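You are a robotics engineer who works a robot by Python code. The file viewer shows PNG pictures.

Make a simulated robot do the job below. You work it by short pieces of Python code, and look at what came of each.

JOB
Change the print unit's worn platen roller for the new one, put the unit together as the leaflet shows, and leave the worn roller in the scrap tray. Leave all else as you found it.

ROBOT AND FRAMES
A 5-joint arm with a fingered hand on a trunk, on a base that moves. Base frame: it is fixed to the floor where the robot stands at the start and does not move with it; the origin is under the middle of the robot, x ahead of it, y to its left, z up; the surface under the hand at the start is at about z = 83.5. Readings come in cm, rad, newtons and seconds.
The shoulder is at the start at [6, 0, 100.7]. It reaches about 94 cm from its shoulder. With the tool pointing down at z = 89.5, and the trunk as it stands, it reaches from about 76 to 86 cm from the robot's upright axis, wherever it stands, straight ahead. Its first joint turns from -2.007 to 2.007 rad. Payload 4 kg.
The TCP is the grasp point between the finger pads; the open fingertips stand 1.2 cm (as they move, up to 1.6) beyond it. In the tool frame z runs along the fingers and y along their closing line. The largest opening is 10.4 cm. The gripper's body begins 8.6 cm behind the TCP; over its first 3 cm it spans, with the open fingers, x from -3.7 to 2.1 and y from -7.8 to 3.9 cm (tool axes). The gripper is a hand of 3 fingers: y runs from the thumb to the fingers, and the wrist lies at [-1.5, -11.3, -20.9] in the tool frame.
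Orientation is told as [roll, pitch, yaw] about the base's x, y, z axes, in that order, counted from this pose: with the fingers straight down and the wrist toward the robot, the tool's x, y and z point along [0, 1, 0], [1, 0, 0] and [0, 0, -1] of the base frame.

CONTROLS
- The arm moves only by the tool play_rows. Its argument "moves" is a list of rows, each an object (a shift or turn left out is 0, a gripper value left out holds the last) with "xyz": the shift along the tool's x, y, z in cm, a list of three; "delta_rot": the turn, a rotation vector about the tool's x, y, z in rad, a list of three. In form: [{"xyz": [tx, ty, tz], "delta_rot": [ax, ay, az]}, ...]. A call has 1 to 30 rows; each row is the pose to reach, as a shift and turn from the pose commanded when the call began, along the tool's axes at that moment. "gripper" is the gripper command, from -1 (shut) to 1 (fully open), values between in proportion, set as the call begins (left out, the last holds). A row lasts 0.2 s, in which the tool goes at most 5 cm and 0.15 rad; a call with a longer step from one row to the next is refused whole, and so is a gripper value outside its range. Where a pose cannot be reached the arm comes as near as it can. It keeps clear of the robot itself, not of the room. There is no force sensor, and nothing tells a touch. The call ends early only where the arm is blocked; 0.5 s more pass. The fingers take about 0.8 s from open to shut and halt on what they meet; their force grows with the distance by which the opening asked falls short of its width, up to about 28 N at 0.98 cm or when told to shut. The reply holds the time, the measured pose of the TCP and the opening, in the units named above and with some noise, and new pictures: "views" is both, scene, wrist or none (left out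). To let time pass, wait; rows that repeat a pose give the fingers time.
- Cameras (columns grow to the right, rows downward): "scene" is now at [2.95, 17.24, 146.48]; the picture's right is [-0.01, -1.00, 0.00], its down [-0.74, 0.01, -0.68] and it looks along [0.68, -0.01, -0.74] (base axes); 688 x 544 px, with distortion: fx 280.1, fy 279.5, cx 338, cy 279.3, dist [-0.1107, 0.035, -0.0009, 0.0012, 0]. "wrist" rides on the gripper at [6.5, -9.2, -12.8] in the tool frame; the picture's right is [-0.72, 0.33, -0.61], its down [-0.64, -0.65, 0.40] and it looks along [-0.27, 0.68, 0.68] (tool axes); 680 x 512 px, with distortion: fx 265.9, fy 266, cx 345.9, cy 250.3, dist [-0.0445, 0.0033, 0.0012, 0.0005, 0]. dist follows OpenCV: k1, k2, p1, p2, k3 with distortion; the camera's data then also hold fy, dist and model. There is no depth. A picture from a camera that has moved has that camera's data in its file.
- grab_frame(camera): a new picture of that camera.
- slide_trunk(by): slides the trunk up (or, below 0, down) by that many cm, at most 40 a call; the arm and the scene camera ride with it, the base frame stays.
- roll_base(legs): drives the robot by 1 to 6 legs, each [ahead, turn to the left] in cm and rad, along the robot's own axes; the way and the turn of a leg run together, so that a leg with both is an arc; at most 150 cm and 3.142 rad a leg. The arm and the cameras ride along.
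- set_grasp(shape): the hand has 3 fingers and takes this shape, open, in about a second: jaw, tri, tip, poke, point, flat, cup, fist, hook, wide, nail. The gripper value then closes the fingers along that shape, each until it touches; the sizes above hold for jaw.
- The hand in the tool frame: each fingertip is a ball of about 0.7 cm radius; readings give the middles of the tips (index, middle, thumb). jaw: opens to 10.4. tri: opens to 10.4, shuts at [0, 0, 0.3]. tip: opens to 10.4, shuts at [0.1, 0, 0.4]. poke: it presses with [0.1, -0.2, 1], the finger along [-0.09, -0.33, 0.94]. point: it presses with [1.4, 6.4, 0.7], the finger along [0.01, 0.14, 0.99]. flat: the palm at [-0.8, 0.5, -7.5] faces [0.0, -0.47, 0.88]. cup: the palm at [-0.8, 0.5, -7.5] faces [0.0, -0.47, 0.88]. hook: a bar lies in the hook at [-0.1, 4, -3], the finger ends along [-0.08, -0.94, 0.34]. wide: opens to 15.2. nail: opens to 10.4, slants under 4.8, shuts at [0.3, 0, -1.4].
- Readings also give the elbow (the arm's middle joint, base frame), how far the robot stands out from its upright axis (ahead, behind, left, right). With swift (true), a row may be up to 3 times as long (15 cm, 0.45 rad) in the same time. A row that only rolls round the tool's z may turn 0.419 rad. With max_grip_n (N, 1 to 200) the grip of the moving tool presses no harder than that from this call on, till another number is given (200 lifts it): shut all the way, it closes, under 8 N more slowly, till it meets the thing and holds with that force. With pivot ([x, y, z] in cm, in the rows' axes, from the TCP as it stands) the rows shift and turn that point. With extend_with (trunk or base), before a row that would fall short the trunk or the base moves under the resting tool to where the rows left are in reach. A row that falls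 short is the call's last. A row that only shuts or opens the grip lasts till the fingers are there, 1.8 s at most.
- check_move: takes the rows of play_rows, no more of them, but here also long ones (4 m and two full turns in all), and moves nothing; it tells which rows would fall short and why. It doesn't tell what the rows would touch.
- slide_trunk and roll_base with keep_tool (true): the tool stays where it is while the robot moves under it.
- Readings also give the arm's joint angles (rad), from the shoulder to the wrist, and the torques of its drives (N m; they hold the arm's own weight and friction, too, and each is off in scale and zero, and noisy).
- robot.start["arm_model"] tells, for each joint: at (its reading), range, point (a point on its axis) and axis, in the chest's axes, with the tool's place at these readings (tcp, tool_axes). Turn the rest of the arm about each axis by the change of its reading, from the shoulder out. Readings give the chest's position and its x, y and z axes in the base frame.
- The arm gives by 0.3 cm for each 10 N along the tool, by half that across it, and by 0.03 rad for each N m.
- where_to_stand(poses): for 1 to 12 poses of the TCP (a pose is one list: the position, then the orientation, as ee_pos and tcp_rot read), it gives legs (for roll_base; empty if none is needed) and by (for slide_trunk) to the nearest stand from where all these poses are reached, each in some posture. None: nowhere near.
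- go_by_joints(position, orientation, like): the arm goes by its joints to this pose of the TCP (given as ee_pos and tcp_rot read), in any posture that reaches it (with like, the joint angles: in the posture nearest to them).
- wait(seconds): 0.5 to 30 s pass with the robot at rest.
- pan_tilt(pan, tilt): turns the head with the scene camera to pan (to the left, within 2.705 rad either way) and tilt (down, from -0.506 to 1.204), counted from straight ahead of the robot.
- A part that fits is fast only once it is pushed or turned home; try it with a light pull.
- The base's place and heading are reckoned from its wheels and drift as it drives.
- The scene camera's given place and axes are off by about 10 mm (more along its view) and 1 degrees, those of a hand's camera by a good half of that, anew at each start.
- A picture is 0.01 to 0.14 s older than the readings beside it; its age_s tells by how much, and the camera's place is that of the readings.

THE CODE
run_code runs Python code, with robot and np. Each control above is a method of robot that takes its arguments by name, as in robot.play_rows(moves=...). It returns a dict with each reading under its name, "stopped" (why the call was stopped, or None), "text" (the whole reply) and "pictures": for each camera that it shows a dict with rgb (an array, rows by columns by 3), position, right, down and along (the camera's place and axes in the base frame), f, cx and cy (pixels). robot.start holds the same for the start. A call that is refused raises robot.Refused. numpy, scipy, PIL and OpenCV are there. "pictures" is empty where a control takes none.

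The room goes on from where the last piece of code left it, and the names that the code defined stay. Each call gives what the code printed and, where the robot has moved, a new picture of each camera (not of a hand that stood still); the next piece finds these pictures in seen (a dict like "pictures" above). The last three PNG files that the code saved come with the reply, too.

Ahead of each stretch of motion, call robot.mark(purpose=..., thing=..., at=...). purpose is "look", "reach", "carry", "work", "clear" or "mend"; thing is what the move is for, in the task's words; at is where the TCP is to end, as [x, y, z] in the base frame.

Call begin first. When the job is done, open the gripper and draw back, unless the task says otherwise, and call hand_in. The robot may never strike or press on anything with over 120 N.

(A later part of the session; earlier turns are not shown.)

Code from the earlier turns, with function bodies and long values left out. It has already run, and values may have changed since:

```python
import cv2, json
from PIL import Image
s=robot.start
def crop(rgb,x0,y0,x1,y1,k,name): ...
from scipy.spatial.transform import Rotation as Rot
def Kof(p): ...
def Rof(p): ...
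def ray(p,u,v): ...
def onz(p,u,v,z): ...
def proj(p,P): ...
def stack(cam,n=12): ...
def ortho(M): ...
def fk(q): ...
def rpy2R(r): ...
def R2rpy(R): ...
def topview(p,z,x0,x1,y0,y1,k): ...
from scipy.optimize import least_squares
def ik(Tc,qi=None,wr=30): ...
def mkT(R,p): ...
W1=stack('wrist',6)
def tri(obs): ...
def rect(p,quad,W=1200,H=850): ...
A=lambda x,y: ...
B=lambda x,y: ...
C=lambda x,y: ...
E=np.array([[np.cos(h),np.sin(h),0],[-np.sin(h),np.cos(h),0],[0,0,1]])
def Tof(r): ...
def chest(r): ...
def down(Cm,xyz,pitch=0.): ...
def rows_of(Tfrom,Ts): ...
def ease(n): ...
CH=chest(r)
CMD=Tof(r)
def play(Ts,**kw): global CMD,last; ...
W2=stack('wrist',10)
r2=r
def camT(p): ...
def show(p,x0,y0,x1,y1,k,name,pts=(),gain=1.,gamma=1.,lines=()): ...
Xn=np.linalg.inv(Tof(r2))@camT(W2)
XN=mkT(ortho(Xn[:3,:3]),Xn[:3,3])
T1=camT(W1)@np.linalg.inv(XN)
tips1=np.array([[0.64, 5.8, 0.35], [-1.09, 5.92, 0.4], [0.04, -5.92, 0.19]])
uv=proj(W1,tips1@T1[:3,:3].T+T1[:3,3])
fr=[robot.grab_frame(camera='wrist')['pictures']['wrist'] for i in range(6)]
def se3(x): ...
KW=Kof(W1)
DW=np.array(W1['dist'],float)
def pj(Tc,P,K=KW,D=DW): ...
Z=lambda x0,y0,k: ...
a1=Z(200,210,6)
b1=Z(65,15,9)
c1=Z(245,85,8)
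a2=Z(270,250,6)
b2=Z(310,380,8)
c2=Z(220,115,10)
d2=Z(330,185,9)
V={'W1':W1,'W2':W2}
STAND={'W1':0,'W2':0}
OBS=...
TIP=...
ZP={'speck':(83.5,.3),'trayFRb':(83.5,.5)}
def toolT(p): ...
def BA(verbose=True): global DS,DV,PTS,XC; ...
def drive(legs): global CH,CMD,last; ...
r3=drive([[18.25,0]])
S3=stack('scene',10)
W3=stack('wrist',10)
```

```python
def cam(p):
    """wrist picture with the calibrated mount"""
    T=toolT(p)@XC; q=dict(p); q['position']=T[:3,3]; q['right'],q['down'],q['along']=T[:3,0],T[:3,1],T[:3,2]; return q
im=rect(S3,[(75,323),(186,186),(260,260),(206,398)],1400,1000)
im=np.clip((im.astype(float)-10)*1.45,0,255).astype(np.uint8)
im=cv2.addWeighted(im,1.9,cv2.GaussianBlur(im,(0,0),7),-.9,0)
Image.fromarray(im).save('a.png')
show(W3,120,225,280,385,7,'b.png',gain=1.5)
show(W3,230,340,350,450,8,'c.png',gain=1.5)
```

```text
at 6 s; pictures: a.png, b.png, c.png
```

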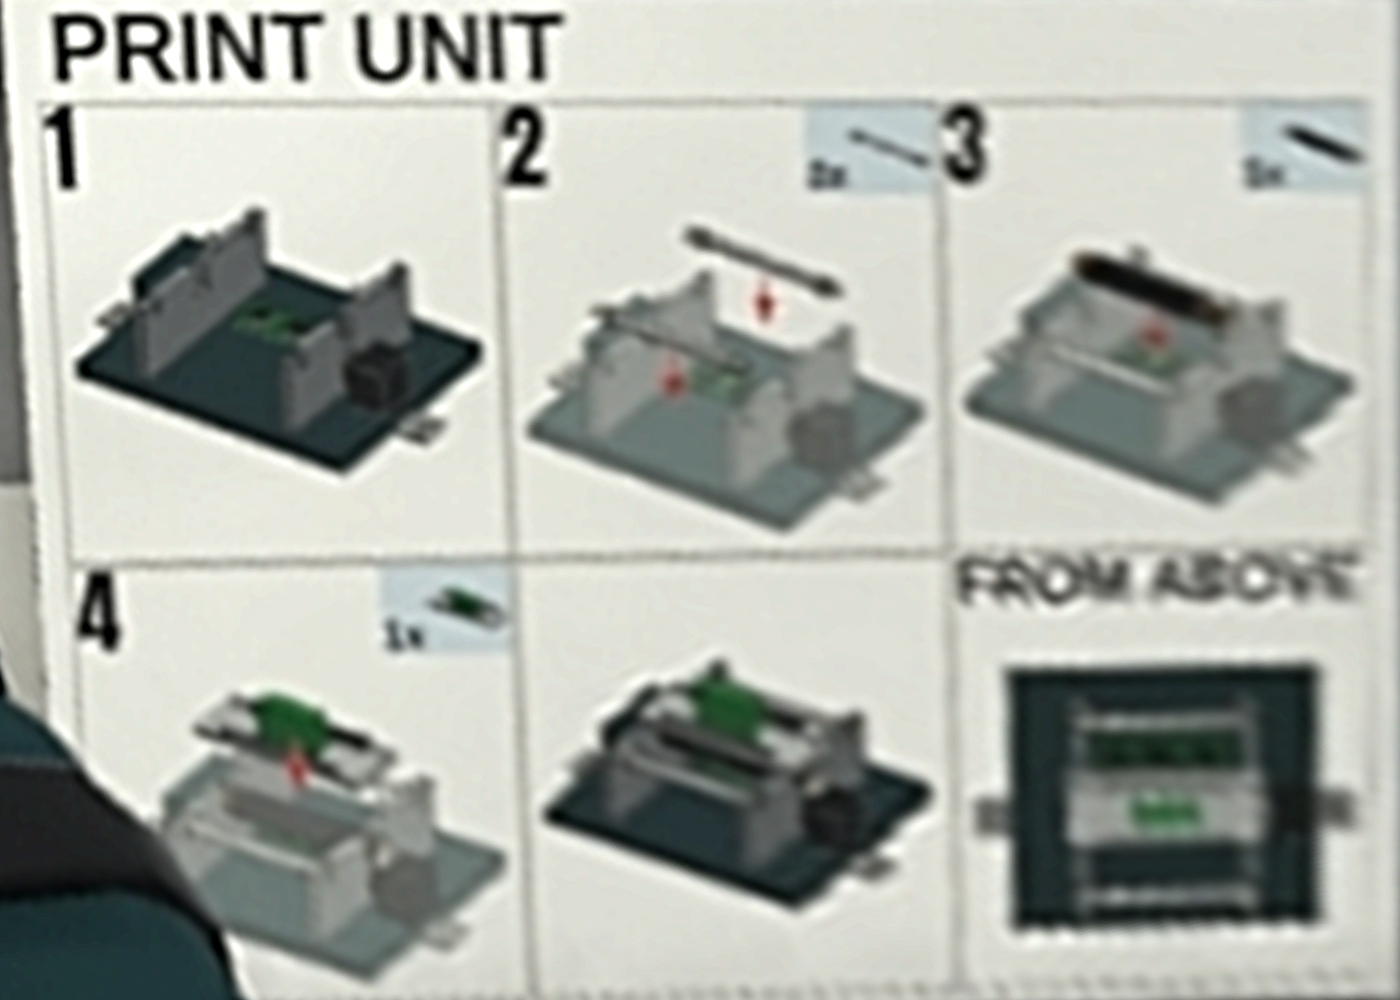

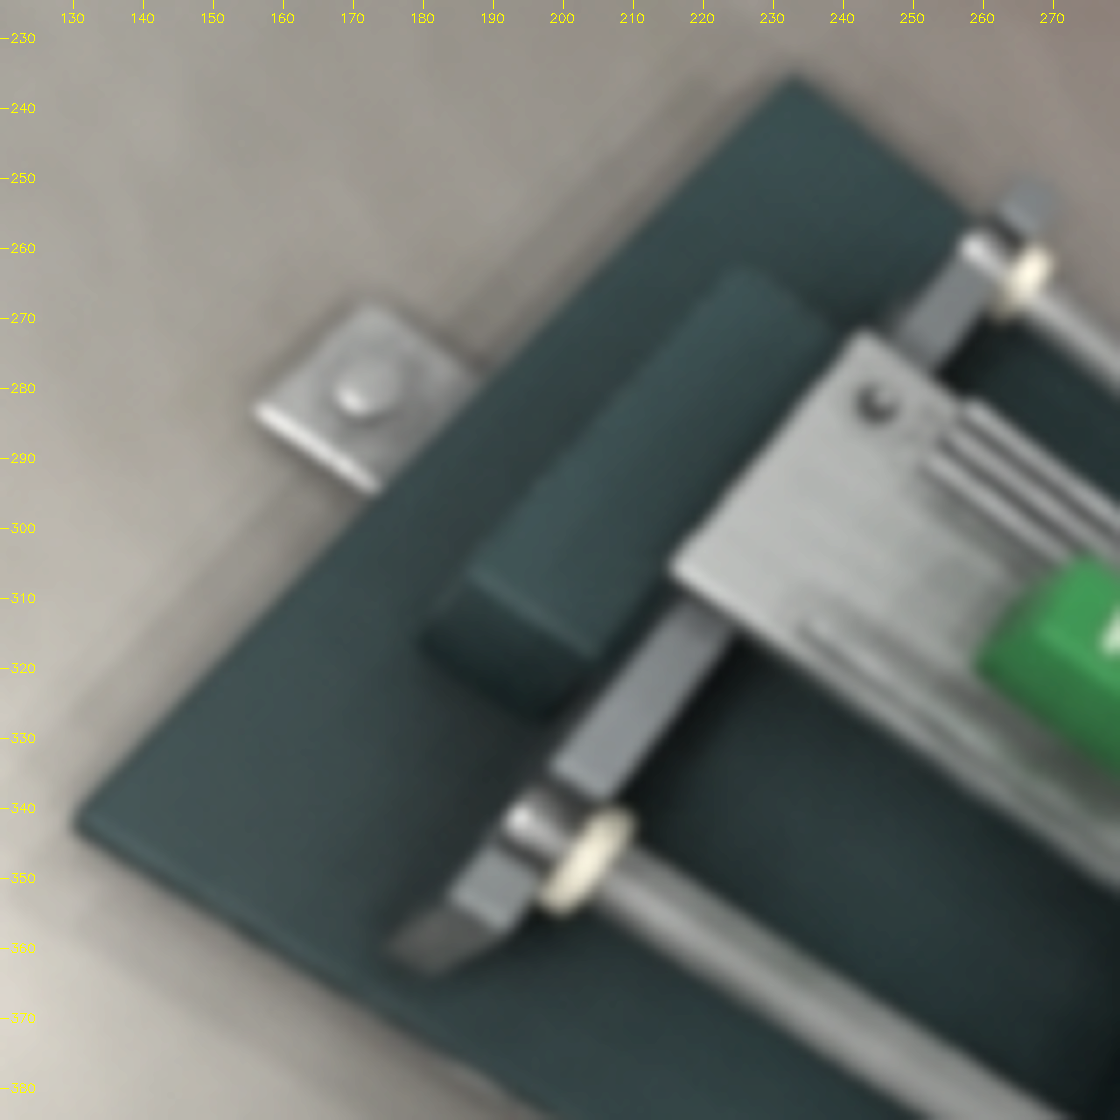

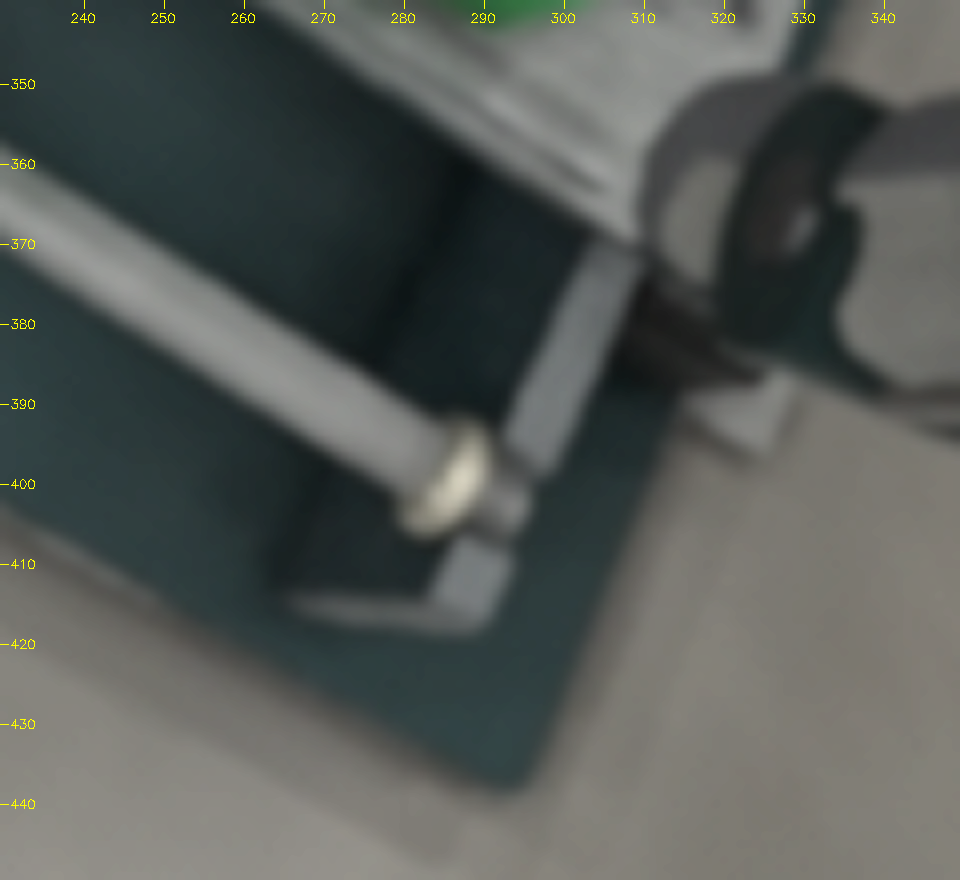

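```python
a3=Z(225,235,6); b3=Z(120,225,7); c3=Z(230,340,8)
V['W3']=W3; STAND={'W1':1,'W2':1,'W3':0}
OBS.pop('trayFRb'); ZP.pop('trayFRb')
def add(v,**kw):
    for k,uv in kw.items(): OBS.setdefault(k,{})[v]=uv
add('W3',bolt=b3(367,386),tabBL=b3(370,298),tabFL=b3(250,410),baseBL=b3(794,70),baseFL=b3(68,824),plateFL=b3(666,570),plateBR=a3(638,622),holeR=a3(588,634),collarFR=c3(447,480),collarFL=b3(586,860),pull=a3(384,521),
    holeL=b3(877,404),plateBL=b3(860,326),collarBL=b3(1022,282),collarBR=a3(606,463))
add('W1',holeL=a1(573,303),plateBL=a1(545,253),collarBL=a1(615,185),collarBR=a1(950,343))
show(W3,120,28,230,125,10,'a.png',gain=1.3)
BA()
w=cam(W3)
def rectify(p,z,e0,e1,n0,n1,k,name,gain=1.5,marks=()):
    es=e1-(np.arange(int((e1-e0)*k))+.5)/k; ns=n1-(np.arange(int((n1-n0)*k))+.5)/k
    X,Y=np.meshgrid(es,ns,indexing='ij'); P=np.stack([X.ravel(),Y.ravel(),np.full(X.size,z)],1)@E
    uv=pj(camT(p),P,Kof(p),np.array(p['dist'])).reshape(X.shape+(2,)).astype(np.float32)
    im=np.ascontiguousarray(np.clip(cv2.remap(p['rgb'],uv[...,0],uv[...,1],cv2.INTER_CUBIC)*float(gain),0,255).astype(np.uint8))
    for e_ in range(int(np.ceil(e0)),int(e1)+1):
        y=int((e1-e_)*k); cv2.line(im,(0,y),(10,y),(255,255,0),1); cv2.putText(im,str(e_),(12,y+4),0,.4,(255,255,0),1)
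    for n_ in range(int(np.ceil(n0)),int(np.floor(n1))+1):
        x=int((n1-n_)*k); cv2.line(im,(x,0),(x,10),(255,255,0),1); cv2.putText(im,str(n_),(x-12,24),0,.4,(255,255,0),1)
    for e_,n_ in marks: cv2.drawMarker(im,(int((n1-n_)*k),int((e1-e_)*k)),(255,0,0),cv2.MARKER_CROSS,11,1)
    if name: Image.fromarray(im).save(name)
    return im
rectify(w,PTS['pull'][2],41,50,-29,-16,80,'b.png');
rectify(w,PTS['plateFL'][2],37,53,-31,-14,60,'c.png');
```

```text
mount [-0.189 -0.829 -0.006  0.004  0.002 -0.005] sd [0.1   0.134 0.132 0.007 0.005 0.003] stands [[-0.141  0.325 -0.003]]
tip [0.62, 2.87, 0.41] [-0.561  0.978]
tip [-1.09, 3.11, 0.33] [ 1.192 -0.648]
tip [0.07, -3.16, 0.3] [ 1.525 -0.492]
tip [0.64, 5.8, 0.35] [-0.421  0.413]
tip [-1.09, 5.92, 0.4] [-0.022 -0.553]
tip [0.04, -5.92, 0.19] [-0.709  0.692]
bolt      [ 45.175 -11.272  84.193] [ 0.2 -0.3 -0.1  0.  -0.1  0.2]
tabBL     [ 46.378 -10.28   84.004] [ 0.7 -0.1 -0.4 -0.  -0.2 -0.1]
tabFL     [ 44.04  -10.336  83.847] [-0.5 -0.3  0.   0.6  0.4 -0. ]
baseBL    [ 54.174 -12.421  84.592] [-0.1 -0.1  0.3 -0.2 -0.2  0.4]
baseFL    [ 38.327 -12.671  84.072] [-0.2  0.1  0.1  0.1  0.1 -0.1]
plateFL   [ 43.466 -16.292  90.229] [ 0.1  0.2 -0.1  0.1  0.  -0.2]
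plateFR   [ 43.661 -28.694  90.305] [ 0.  -0.1 -0.1  0. ]
plateBR   [ 48.109 -28.664  90.279] [-0.2  0.4  0.2 -0.1  0.1 -0.2]
holeR     [ 47.177 -27.705  90.431] [ 0.4  0.  -0.2 -0.1 -0.1 -0. ]
collarFR  [ 40.415 -27.326  89.129] [-0.2  0.1  0.2 -0.2 -0.   0.1]
collarFL  [ 40.236 -17.885  89.411] [-0.  -0.5 -0.2  0.3  0.1  0.1]
pull      [ 45.348 -22.409  92.871] [ 0.2  0.  -0.  -0.2 -0.2  0.1]
gear      [68.324  3.402 86.564] [-0.1  0.1  0.1 -0.1]
bushL     [67.453 14.989 86.406] [ 0. -0. -0.  0.]
chockR    [67.083  6.284 85.905] [ 0.1 -0.1 -0.1  0.1]
chockL    [66.285 12.873 86.142] [-0.2  0.2  0.3 -0.2]
trayBL    [78.198 -7.118 88.058] [ 0.1 -0.1 -0.1  0. ]
speck     [ 64.876 -10.97   83.667] [ 0.1  0.2 -0.1 -0.2]
holeL     [ 47.202 -17.077  90.147] [ 0.1 -0.2 -0.   0.2]
plateBL   [ 47.826 -16.165  90.456] [-0.   0.1  0.  -0.1]
collarBL  [ 50.755 -17.698  89.48 ] [ 0.  -0.1 -0.   0.1]
collarBR  [ 51.046 -27.055  89.249] [-0.   0.1  0.  -0.1]
at 6 s; pictures: a.png, b.png, c.png
```

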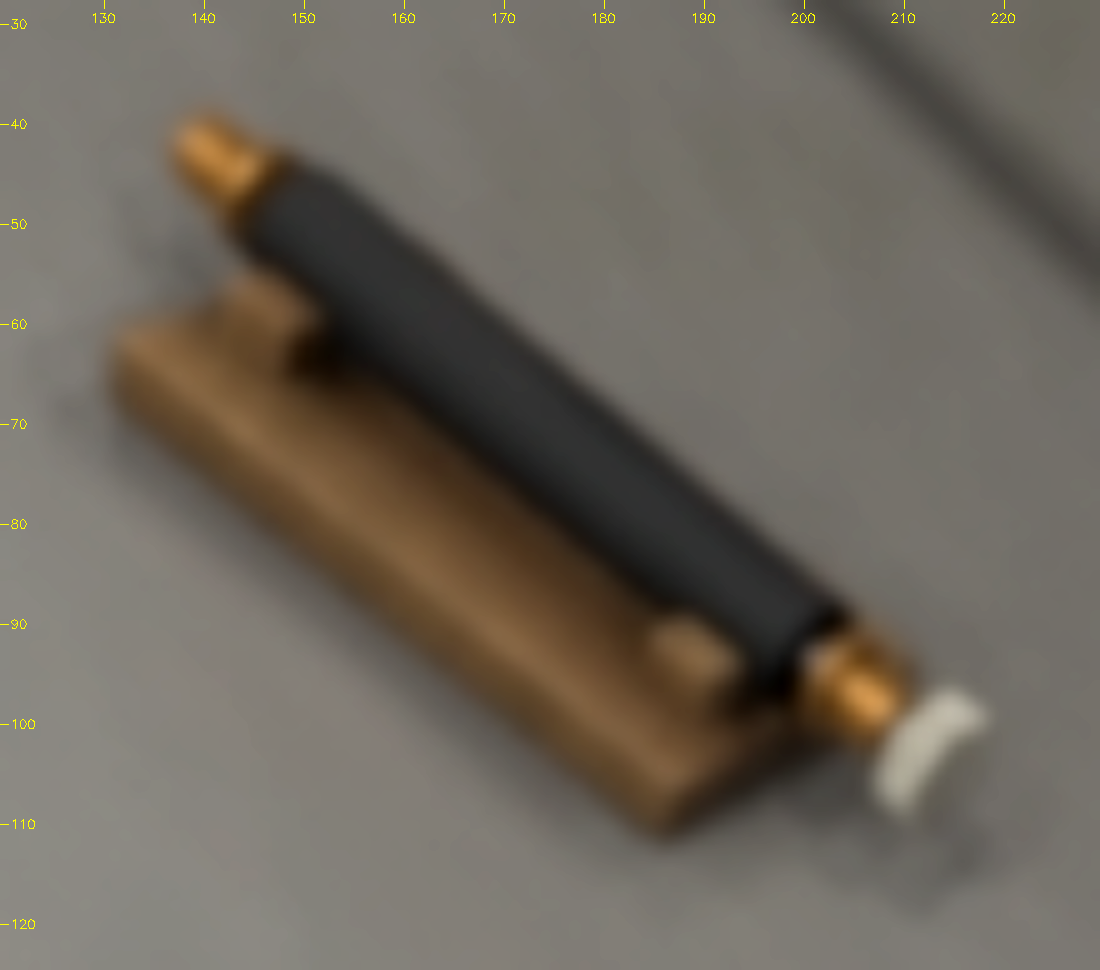

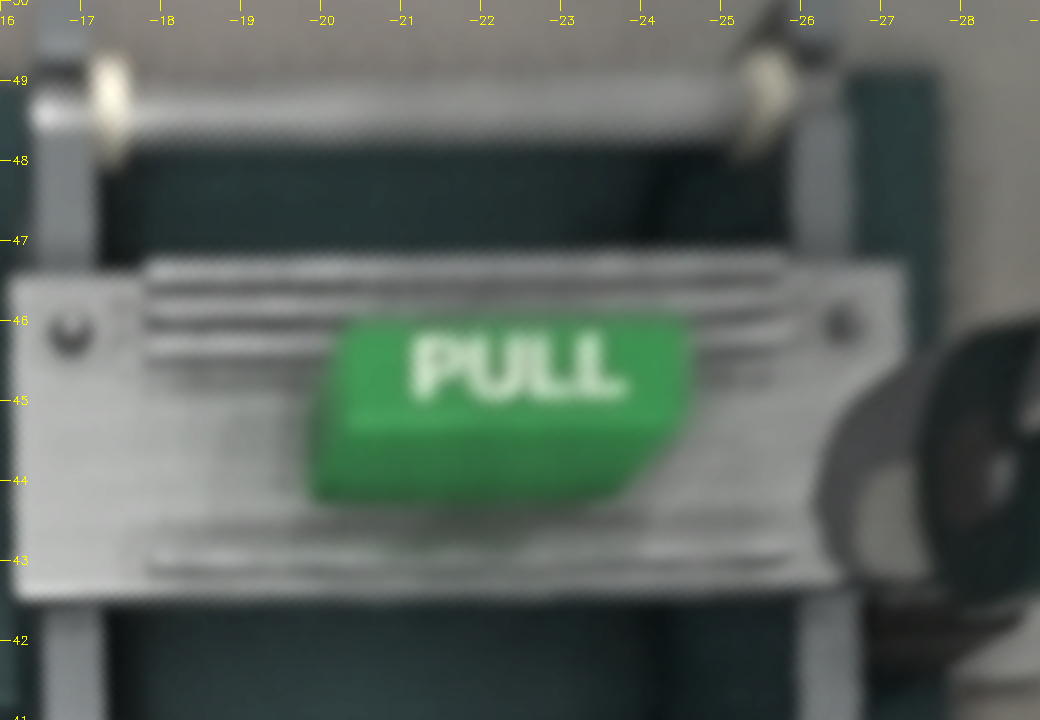

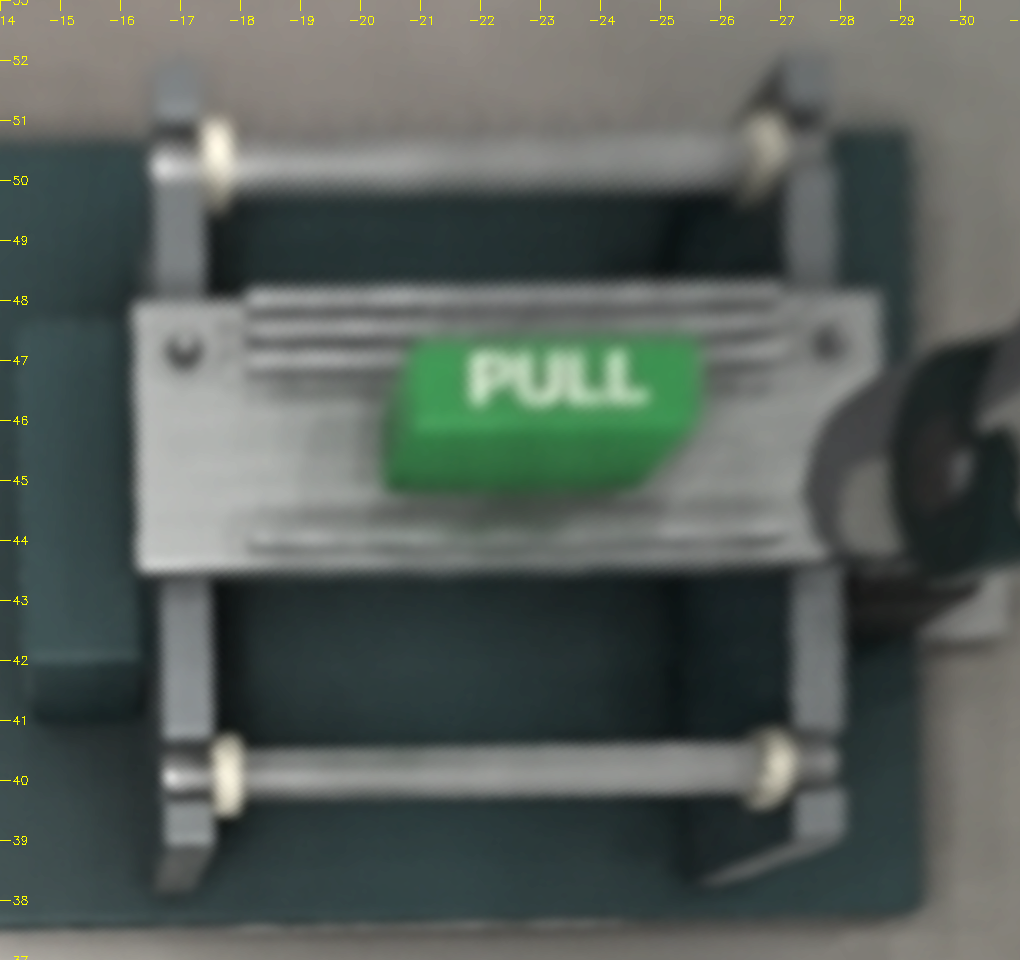

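```python
def B_(e,n,z): return E.T@np.array([e,n,z],float)
def line(p1,n,p0=None,pitch=0.):
    p0=CMD[:3,3] if p0 is None else p0
    return [down(CH,p0+(p1-p0)*t,pitch) for t in ease(n)]
robot.mark(purpose="reach",thing="print unit's head (green PULL grip)",at=[float(x) for x in B_(45.35,-22.35,92.2)])
r4=play(line(B_(45.35,-22.35,95.5),4))
W4=stack('wrist',10); print(r4['fingertips'], E@toolT(W4)[:3,3])
w=cam(W4)
names=[k for k in PTS]
show(W4,130,170,300,340,6,'a.png',proj(w,[PTS[k] for k in names]),gain=1.5)
show(W4,240,220,420,400,6,'b.png',proj(w,[PTS[k] for k in names]),gain=1.5)
show(W4,170,320,350,470,6,'c.png',proj(w,[PTS[k] for k in names]),gain=1.5)
```

```text
stopped None | pos [ 45.145 -22.24   95.51 ] rot [-0.001, 0.001, 0.423] | err(tool) [ 0.111 -0.204 -0.01 ] [ 0.001 -0.001 -0.003] | w 4.64 | tq [0.4, -5.65, -0.11, -6.56, -0.07, -0.53, -0.06] | chest z 100.69
[[0.59, 3.0, 0.36], [-1.09, 3.05, 0.44], [0.04, -3.13, 0.26]] [ 45.118 -22.421  95.485]
at 8 s; pictures: scene, wrist, a.png, b.png, c.png
```

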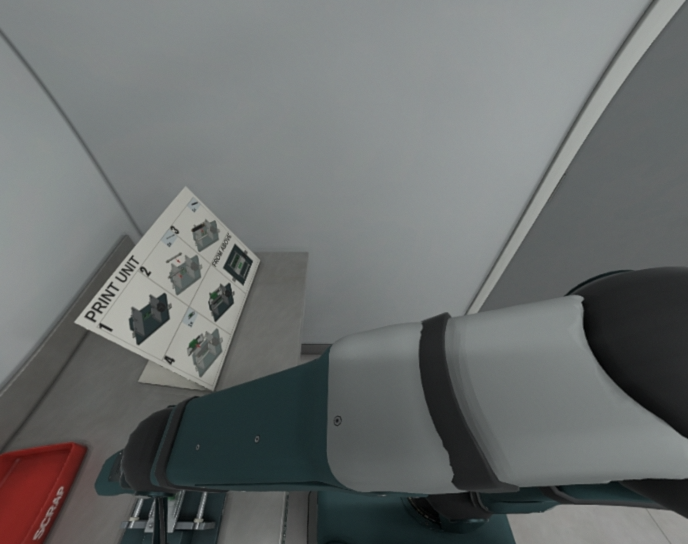

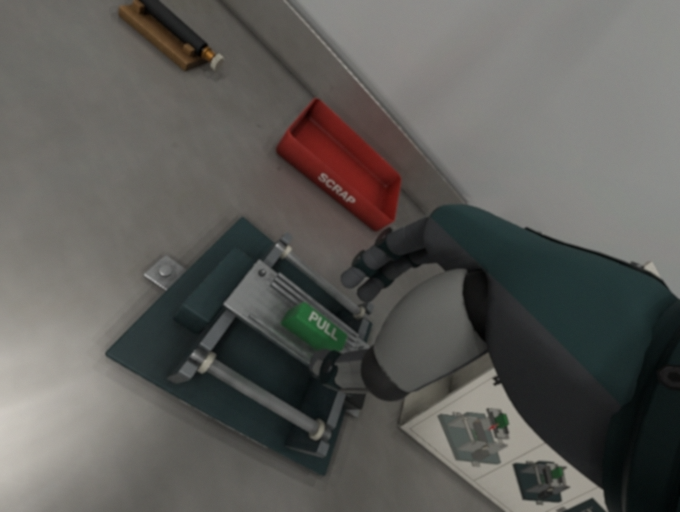

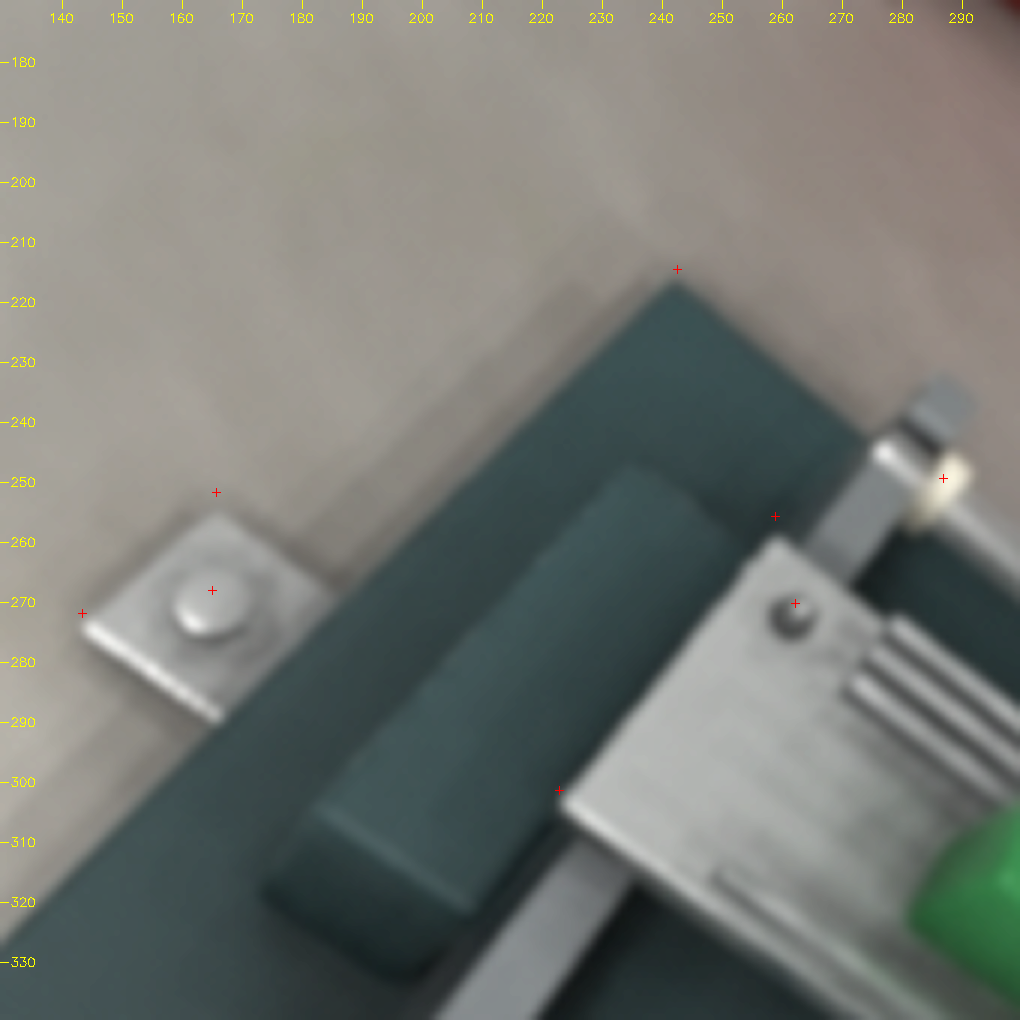

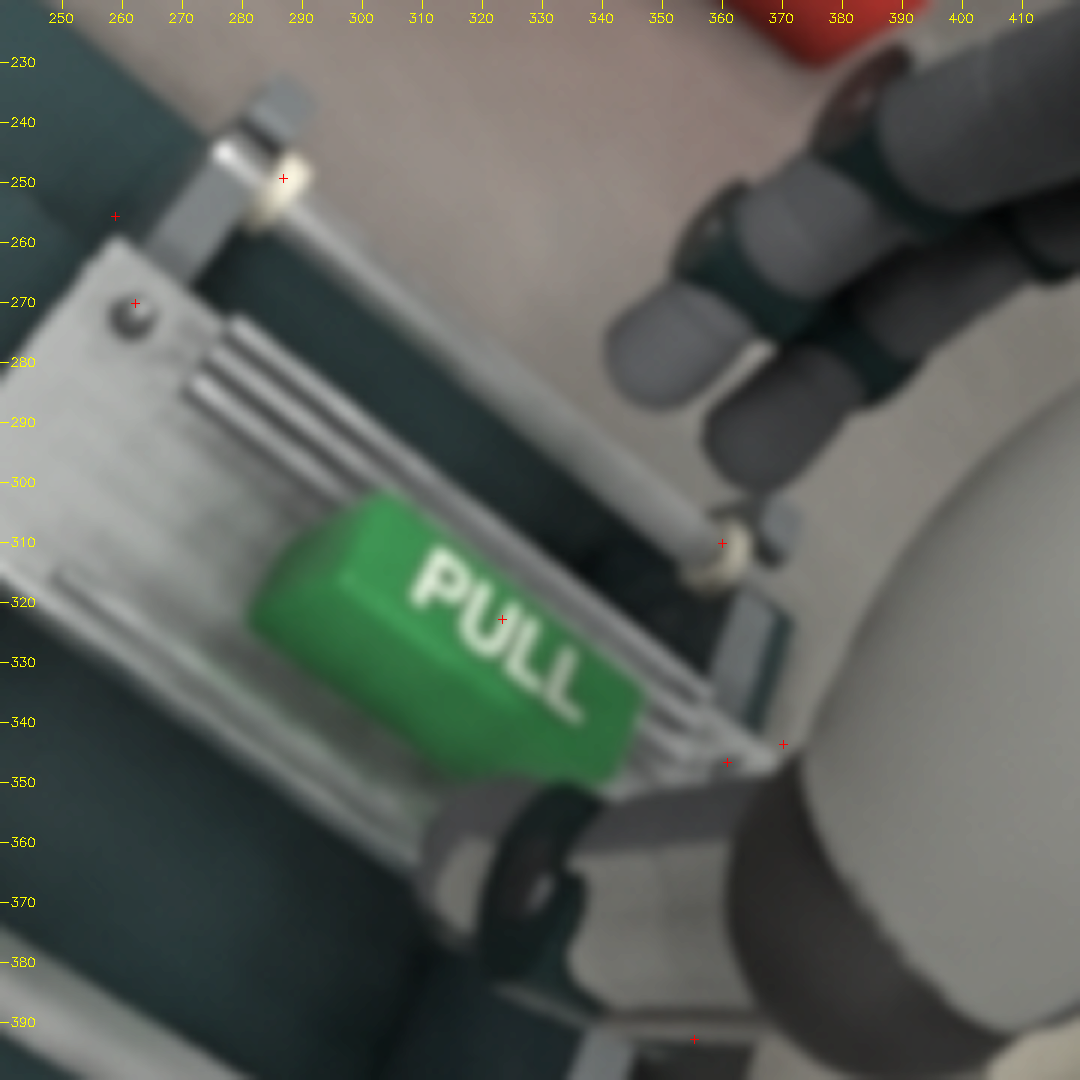

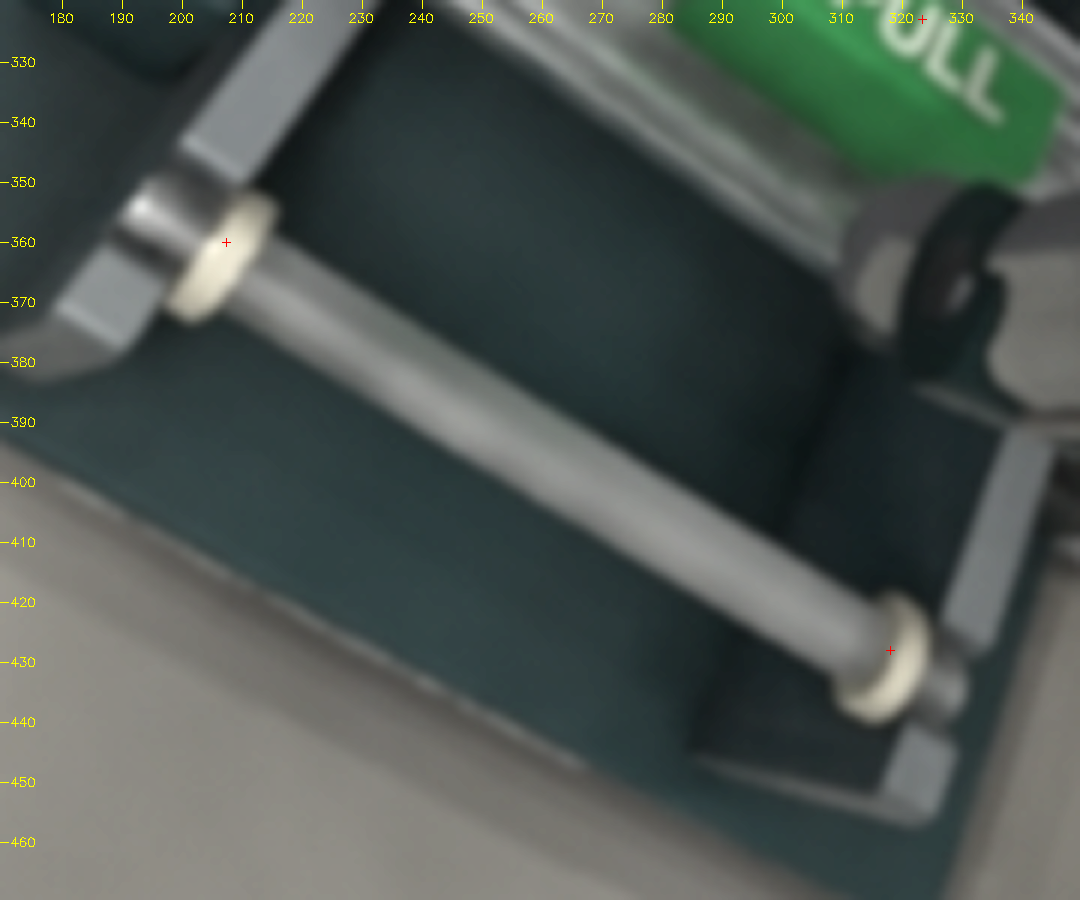

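```python
a4=Z(130,170,6); b4=Z(240,220,6); c4=Z(170,320,6); d3=Z(120,28,10)
V['W4']=W4; STAND['W4']=0
add('W4',bolt=a4(211,603),tabBL=a4(215,507),tabFL=a4(79,628),baseBL=a4(677,279),plateFL=a4(557,803),plateBL=a4(775,532),holeL=a4(792,618),collarBL=a4(938,490),
    collarBR=b4(718,553),pull=b4(500,630),collarFL=c4(222,256),collarFR=c4(882,657))
add('W3',bushL=d3(213,155),chockL=d3(268,305),chockR=d3(692,652),gear=d3(930,750))
# wall-top corners and fin ends, seen in W3 and W4
add('W3',wFL1=b3(449,897),wFL2=b3(503,932),wsl1=b3(549,768),wsl2=b3(598,799),fin1=b3(976,399),fin3=b3(922,460),wFR=c3(487,628),covF=b3(594,655))
add('W4',wFL1=c4(54,312),wFL2=c4(120,352),wsl1=c4(179,143),wsl2=c4(240,184),fin1=a4(897,614),fin3=a4(846,684),wFR=c4(932,822),covF=a4(468,912))
import inspect
SV=[.06,.06,.06,.0012,.0012,.0012]
def BA(verbose=True):
    global XC,PTS,DS,DV,TV
    names=list(OBS); vs=list(V); ns=max(STAND.values())
    P0=[PTS[n] if n in PTS else tri([(cam(V[k]),*uv) for k,uv in OBS[n].items()])[0] for n in names]
    TT={k:toolT(V[k]) for k in vs}
    def unpack(x):
        X=XN@se3(x[:6]); dv=x[6:6+6*len(vs)].reshape(-1,6); o=6+6*len(vs); ds=x[o:o+3*ns].reshape(-1,3); P=x[o+3*ns:].reshape(-1,3)
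        return X,dv,ds,P
    def tv(dv,ds): return {k:(se3([*ds[STAND[k]-1][:2],0,0,0,ds[STAND[k]-1][2]]) if STAND[k] else np.eye(4))@TT[k]@se3(dv[i]) for i,k in enumerate(vs)}
    def f(x,rep=False):
        X,dv,ds,P=unpack(x); res=[x[:3]/.6,x[3:6]/.012,(dv/SV).ravel(),(ds/[1,1,.02]).ravel()]
        Tc={k:T@X for k,T in tv(dv,ds).items()}
        for t,uv,sg in TIP:
            e=pj(X,np.array(t))[0]-uv; res.append(e/sg)
            if rep: print('tip',t,e)
        UV={k:pj(Tc[k],P) for k in vs}
        for j,(n,p_) in enumerate(zip(names,P)):
            es=[UV[k][j]-uv for k,uv in OBS[n].items()]; res+= [e/.35 for e in es]
            if n in ZP: res.append([(p_[2]-ZP[n][0])/ZP[n][1]])
            if rep: print(f'{n:9s}',E@p_,np.round(np.concatenate(es),1))
        return np.concatenate(res)
    x0=np.r_[np.zeros(6+6*len(vs)+3*ns),np.ravel(P0)]
    R_=least_squares(f,x0,loss='soft_l1',f_scale=2,x_scale='jac'); XC,DV,DS,P=unpack(R_.x); PTS=dict(zip(names,P)); TV=tv(DV,DS)
    sd=np.sqrt(np.diag(np.linalg.pinv(R_.jac.T@R_.jac)))
    print('mount',R_.x[:6],'sd',sd[:6],'stands',DS); print('dv',dict(zip(vs,np.round(DV,3).tolist())))
    if verbose: f(R_.x,True)
TIP=[([0.6,2.96,0.38],(349.3,279.1),.7),([-1.09,3.08,0.39],(366,292.4),.7),([0.05,-3.15,0.28],(320.8,364.3),2),
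     ([0.64,5.85,0.35],(361.5,252.0),.8),([-1.09,5.92,0.4],(376.2,266.1),.7),([0.04,-5.95,0.19],(303,415.5),2)]
BA()
for k,rr in (('W2',r2),('W3',r3),('W4',r4)):
    print(k,E@toolT(V[k])[:3,3],R2rpy(toolT(V[k])[:3,:3]),'| read',E@rr['ee_pos'],'| fk',E@(chest(rr)@fk(rr['joint angles']))[:3,3])
```

```text
mount [-0.152 -0.914 -0.039  0.     0.001 -0.005] sd [0.084 0.115 0.14  0.005 0.004 0.004] stands [[-0.19   0.301 -0.002]]
dv {'W1': [-0.042, 0.011, 0.013, 0.0, -0.001, 0.001], 'W2': [0.046, 0.002, 0.009, -0.0, 0.001, -0.001], 'W3': [-0.039, -0.04, 0.045, 0.0, -0.0, 0.0], 'W4': [0.037, 0.04, -0.072, -0.0, 0.0, -0.0]}
tip [0.6, 2.96, 0.38] [0.099 0.242]
tip [-1.09, 3.08, 0.39] [ 0.292 -0.006]
tip [0.05, -3.15, 0.28] [ 1.799 -0.416]
tip [0.64, 5.85, 0.35] [-0.416  0.092]
tip [-1.09, 5.92, 0.4] [-0.215 -0.505]
tip [0.04, -5.95, 0.19] [-1.201  1.251]
bolt      [ 45.147 -11.29   83.99 ] [ 0.2 -0.3 -0.1 -0.  -0.1  0.2 -0.  -0. ]
tabBL     [ 46.361 -10.3    83.764] [ 0.7  0.1 -0.4 -0.  -0.2  0.1  0.  -0.2]
tabFL     [ 43.981 -10.342  83.667] [-0.6 -0.2  0.   0.7  0.2  0.1  0.1 -0.2]
baseBL    [ 54.232 -12.463  84.344] [-0.  -0.2  0.3 -0.3 -0.   0.3 -0.2  0.1]
baseFL    [ 38.245 -12.683  83.923] [-0.2  0.1  0.2  0.   0.1 -0. ]
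plateFL   [ 43.436 -16.327  90.108] [ 0.1  0.1 -0.  -0.   0.1 -0.3 -0.1  0.1]
plateFR   [ 43.613 -28.792  90.19 ] [ 0.1 -0.1 -0.1  0.1]
plateBR   [ 48.088 -28.782  90.13 ] [-0.2  0.4  0.1 -0.   0.1 -0.2]
holeR     [ 47.151 -27.813  90.29 ] [ 0.4  0.1 -0.2 -0.  -0.1 -0.1]
collarFR  [ 40.344 -27.376  89.033] [-0.3 -0.   0.1 -0.3 -0.2 -0.2  0.3  0.4]
collarFL  [ 40.172 -17.914  89.313] [-0.1 -0.5 -0.1  0.3 -0.   0.1  0.1  0. ]
pull      [ 45.336 -22.48   92.772] [ 0.3 -0.1  0.1 -0.3  0.  -0.1 -0.3  0.3]
gear      [68.86   3.526 85.999] [ 0.2  0.2  0.  -0.3 -0.2 -0.1]
bushL     [67.658 15.165 86.092] [-0.1 -0.   0.   0.1  0.1 -0. ]
chockR    [67.302  6.391 85.584] [ 0.1 -0.2 -0.1  0.1 -0.   0.1]
chockL    [66.575 13.078 85.725] [-0.2  0.4  0.2 -0.1  0.1 -0.3]
trayBL    [78.566 -7.147 87.675] [ 0.1 -0.1 -0.1  0.1]
speck     [ 64.821 -10.961  83.554] [-0.   0.1  0.  -0.1]
holeL     [ 47.193 -17.136  89.982] [ 0.1 -0.1 -0.   0.3 -0.  -0.1]
plateBL   [ 47.864 -16.244  90.235] [ 0.3  0.2  0.  -0.  -0.2 -0.1]
collarBL  [ 50.749 -17.75   89.32 ] [-0.  -0.1 -0.   0.1  0.1 -0. ]
collarBR  [ 51.041 -27.176  89.073] [ 0.   0.1  0.  -0.  -0.  -0. ]
wFL1      [ 38.848 -16.823  90.183] [-0. -0.  0.  0.]
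wFL2      [ 38.894 -17.583  89.901] [-0.1 -0.   0.1  0. ]
wsl1      [ 40.902 -16.859  89.019] [ 0.1 -0.  -0.1  0. ]
wsl2      [ 40.585 -17.476  90.389] [ 0.2 -0.1 -0.1  0. ]
fin1      [ 48.293 -18.244  89.875] [-0.1 -0.1  0.   0.1]
fin3      [ 46.629 -18.115  90.524] [ 0.1  0.2 -0.1 -0.2]
wFR       [ 39.06  -28.435  89.606] [-0.3  0.3  0.2 -0.2]
covF      [ 41.971 -16.327  90.131] [-0.3  0.3  0.2 -0.2]
W2 [ 42.198  -4.459 103.186] [-0.001 -0.001  0.423] | read [ 42.329  -4.4   103.08 ] | fk [ 42.299  -4.322 103.029]
W3 [ 42.892 -22.334 103.174] [ 0.001 -0.     0.424] | read [ 43.004 -22.313 103.08 ] | fk [ 42.993 -22.242 103.092]
W4 [ 45.118 -22.421  95.485] [-0.001  0.001  0.423] | read [ 45.145 -22.24   95.51 ] | fk [ 45.326 -22.313  95.496]
at 8 s; pictures: none, as the robot has not moved
```

```python
play(line(B_(45.45,-22.4,92.1),3))
r5=play([CMD.copy()],gripper=-1)
W5=stack('wrist',10); print(r5['fingertips'], E@toolT(W5)[:3,3]); CMD_head=CMD.copy()
show(W5,220,220,440,420,5,'a.png',gain=1.5)
```

```text
stopped None | pos [ 45.381 -22.399  92.09 ] rot [-0.001, 0.001, 0.423] | err(tool) [ 0.002 -0.069  0.01 ] [ 0.001 -0.001 -0.004] | w 4.64 | tq [0.22, -5.79, -0.01, -6.12, -0.01, -0.54, -0.03] | chest z 100.69
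stopped None | pos [ 45.21  -22.192  91.92 ] rot [0.0, 0.002, 0.425] | err(tool) [ 0.209 -0.239  0.18 ] [ 0.002 -0.    -0.006] | w 1.23 | tq [-0.24, -6.57, -0.11, -7.79, -0.05, -1.0, 0.06] | chest z 100.69
[[0.48, 1.13, 0.17], [-1.1, 1.2, 0.45], [0.02, -1.12, 0.24]] [ 45.125 -22.299  92.061]
at 11 s; pictures: scene, wrist, a.png
```

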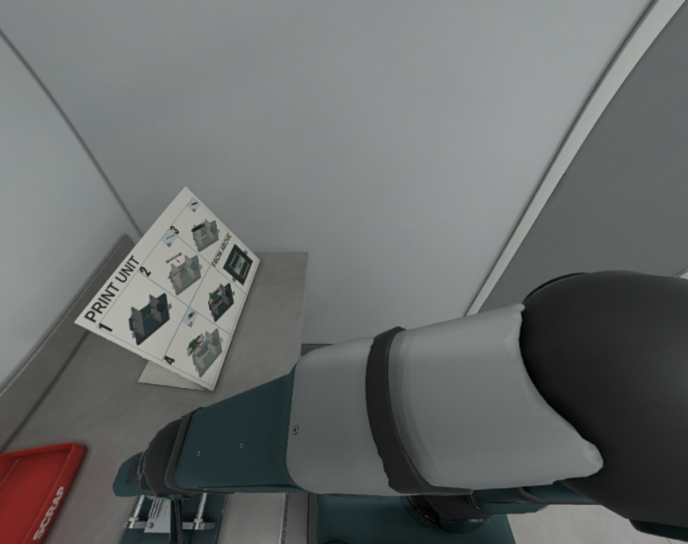

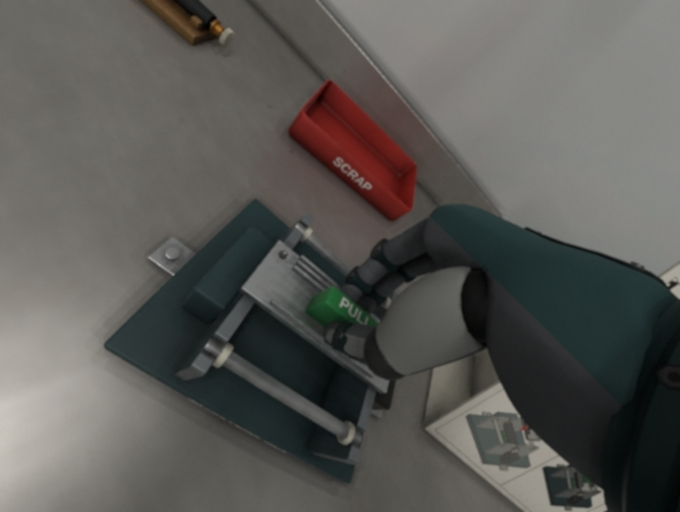

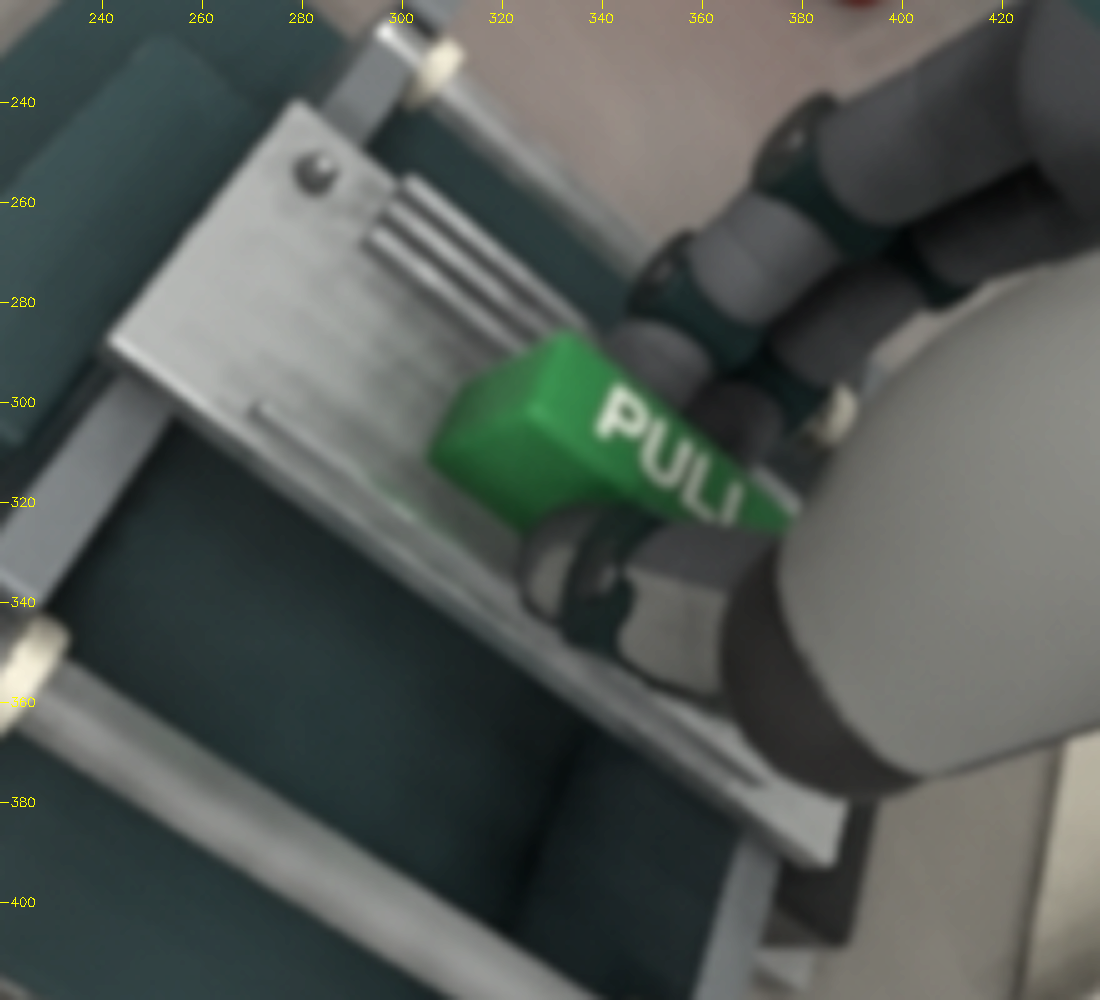

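```python
robot.mark(purpose="work",thing="print unit's head: pull it off",at=[float(x) for x in B_(45.45,-22.4,95.6)])
r6=play([down(CH,B_(45.45,-22.4,92.1+dz)) for dz in (.25,.55,.9,1.3,1.8,2.4,3.0,3.5)])
W6=stack('wrist',10); print(r6['fingertips'], E@toolT(W6)[:3,3])
show(W6,200,220,440,420,5,'a.png',gain=1.5)
S6=stack('scene',6); show(S6,100,470,240,544,8,'b.png',gain=1.5)
```

```text
stopped None | pos [ 45.444 -22.306  95.51 ] rot [0.0, 0.001, 0.423] | err(tool) [ 0.094 -0.006  0.09 ] [ 0.001 -0.    -0.004] | w 1.18 | tq [0.72, -6.31, -0.14, -6.94, -0.02, -0.47, -0.06] | chest z 100.69
[[0.52, 1.28, 0.19], [-1.06, 1.14, 0.44], [0.13, -1.14, 0.17]] [ 45.289 -22.4    95.618]
at 13 s; pictures: scene, wrist, a.png, b.png
```

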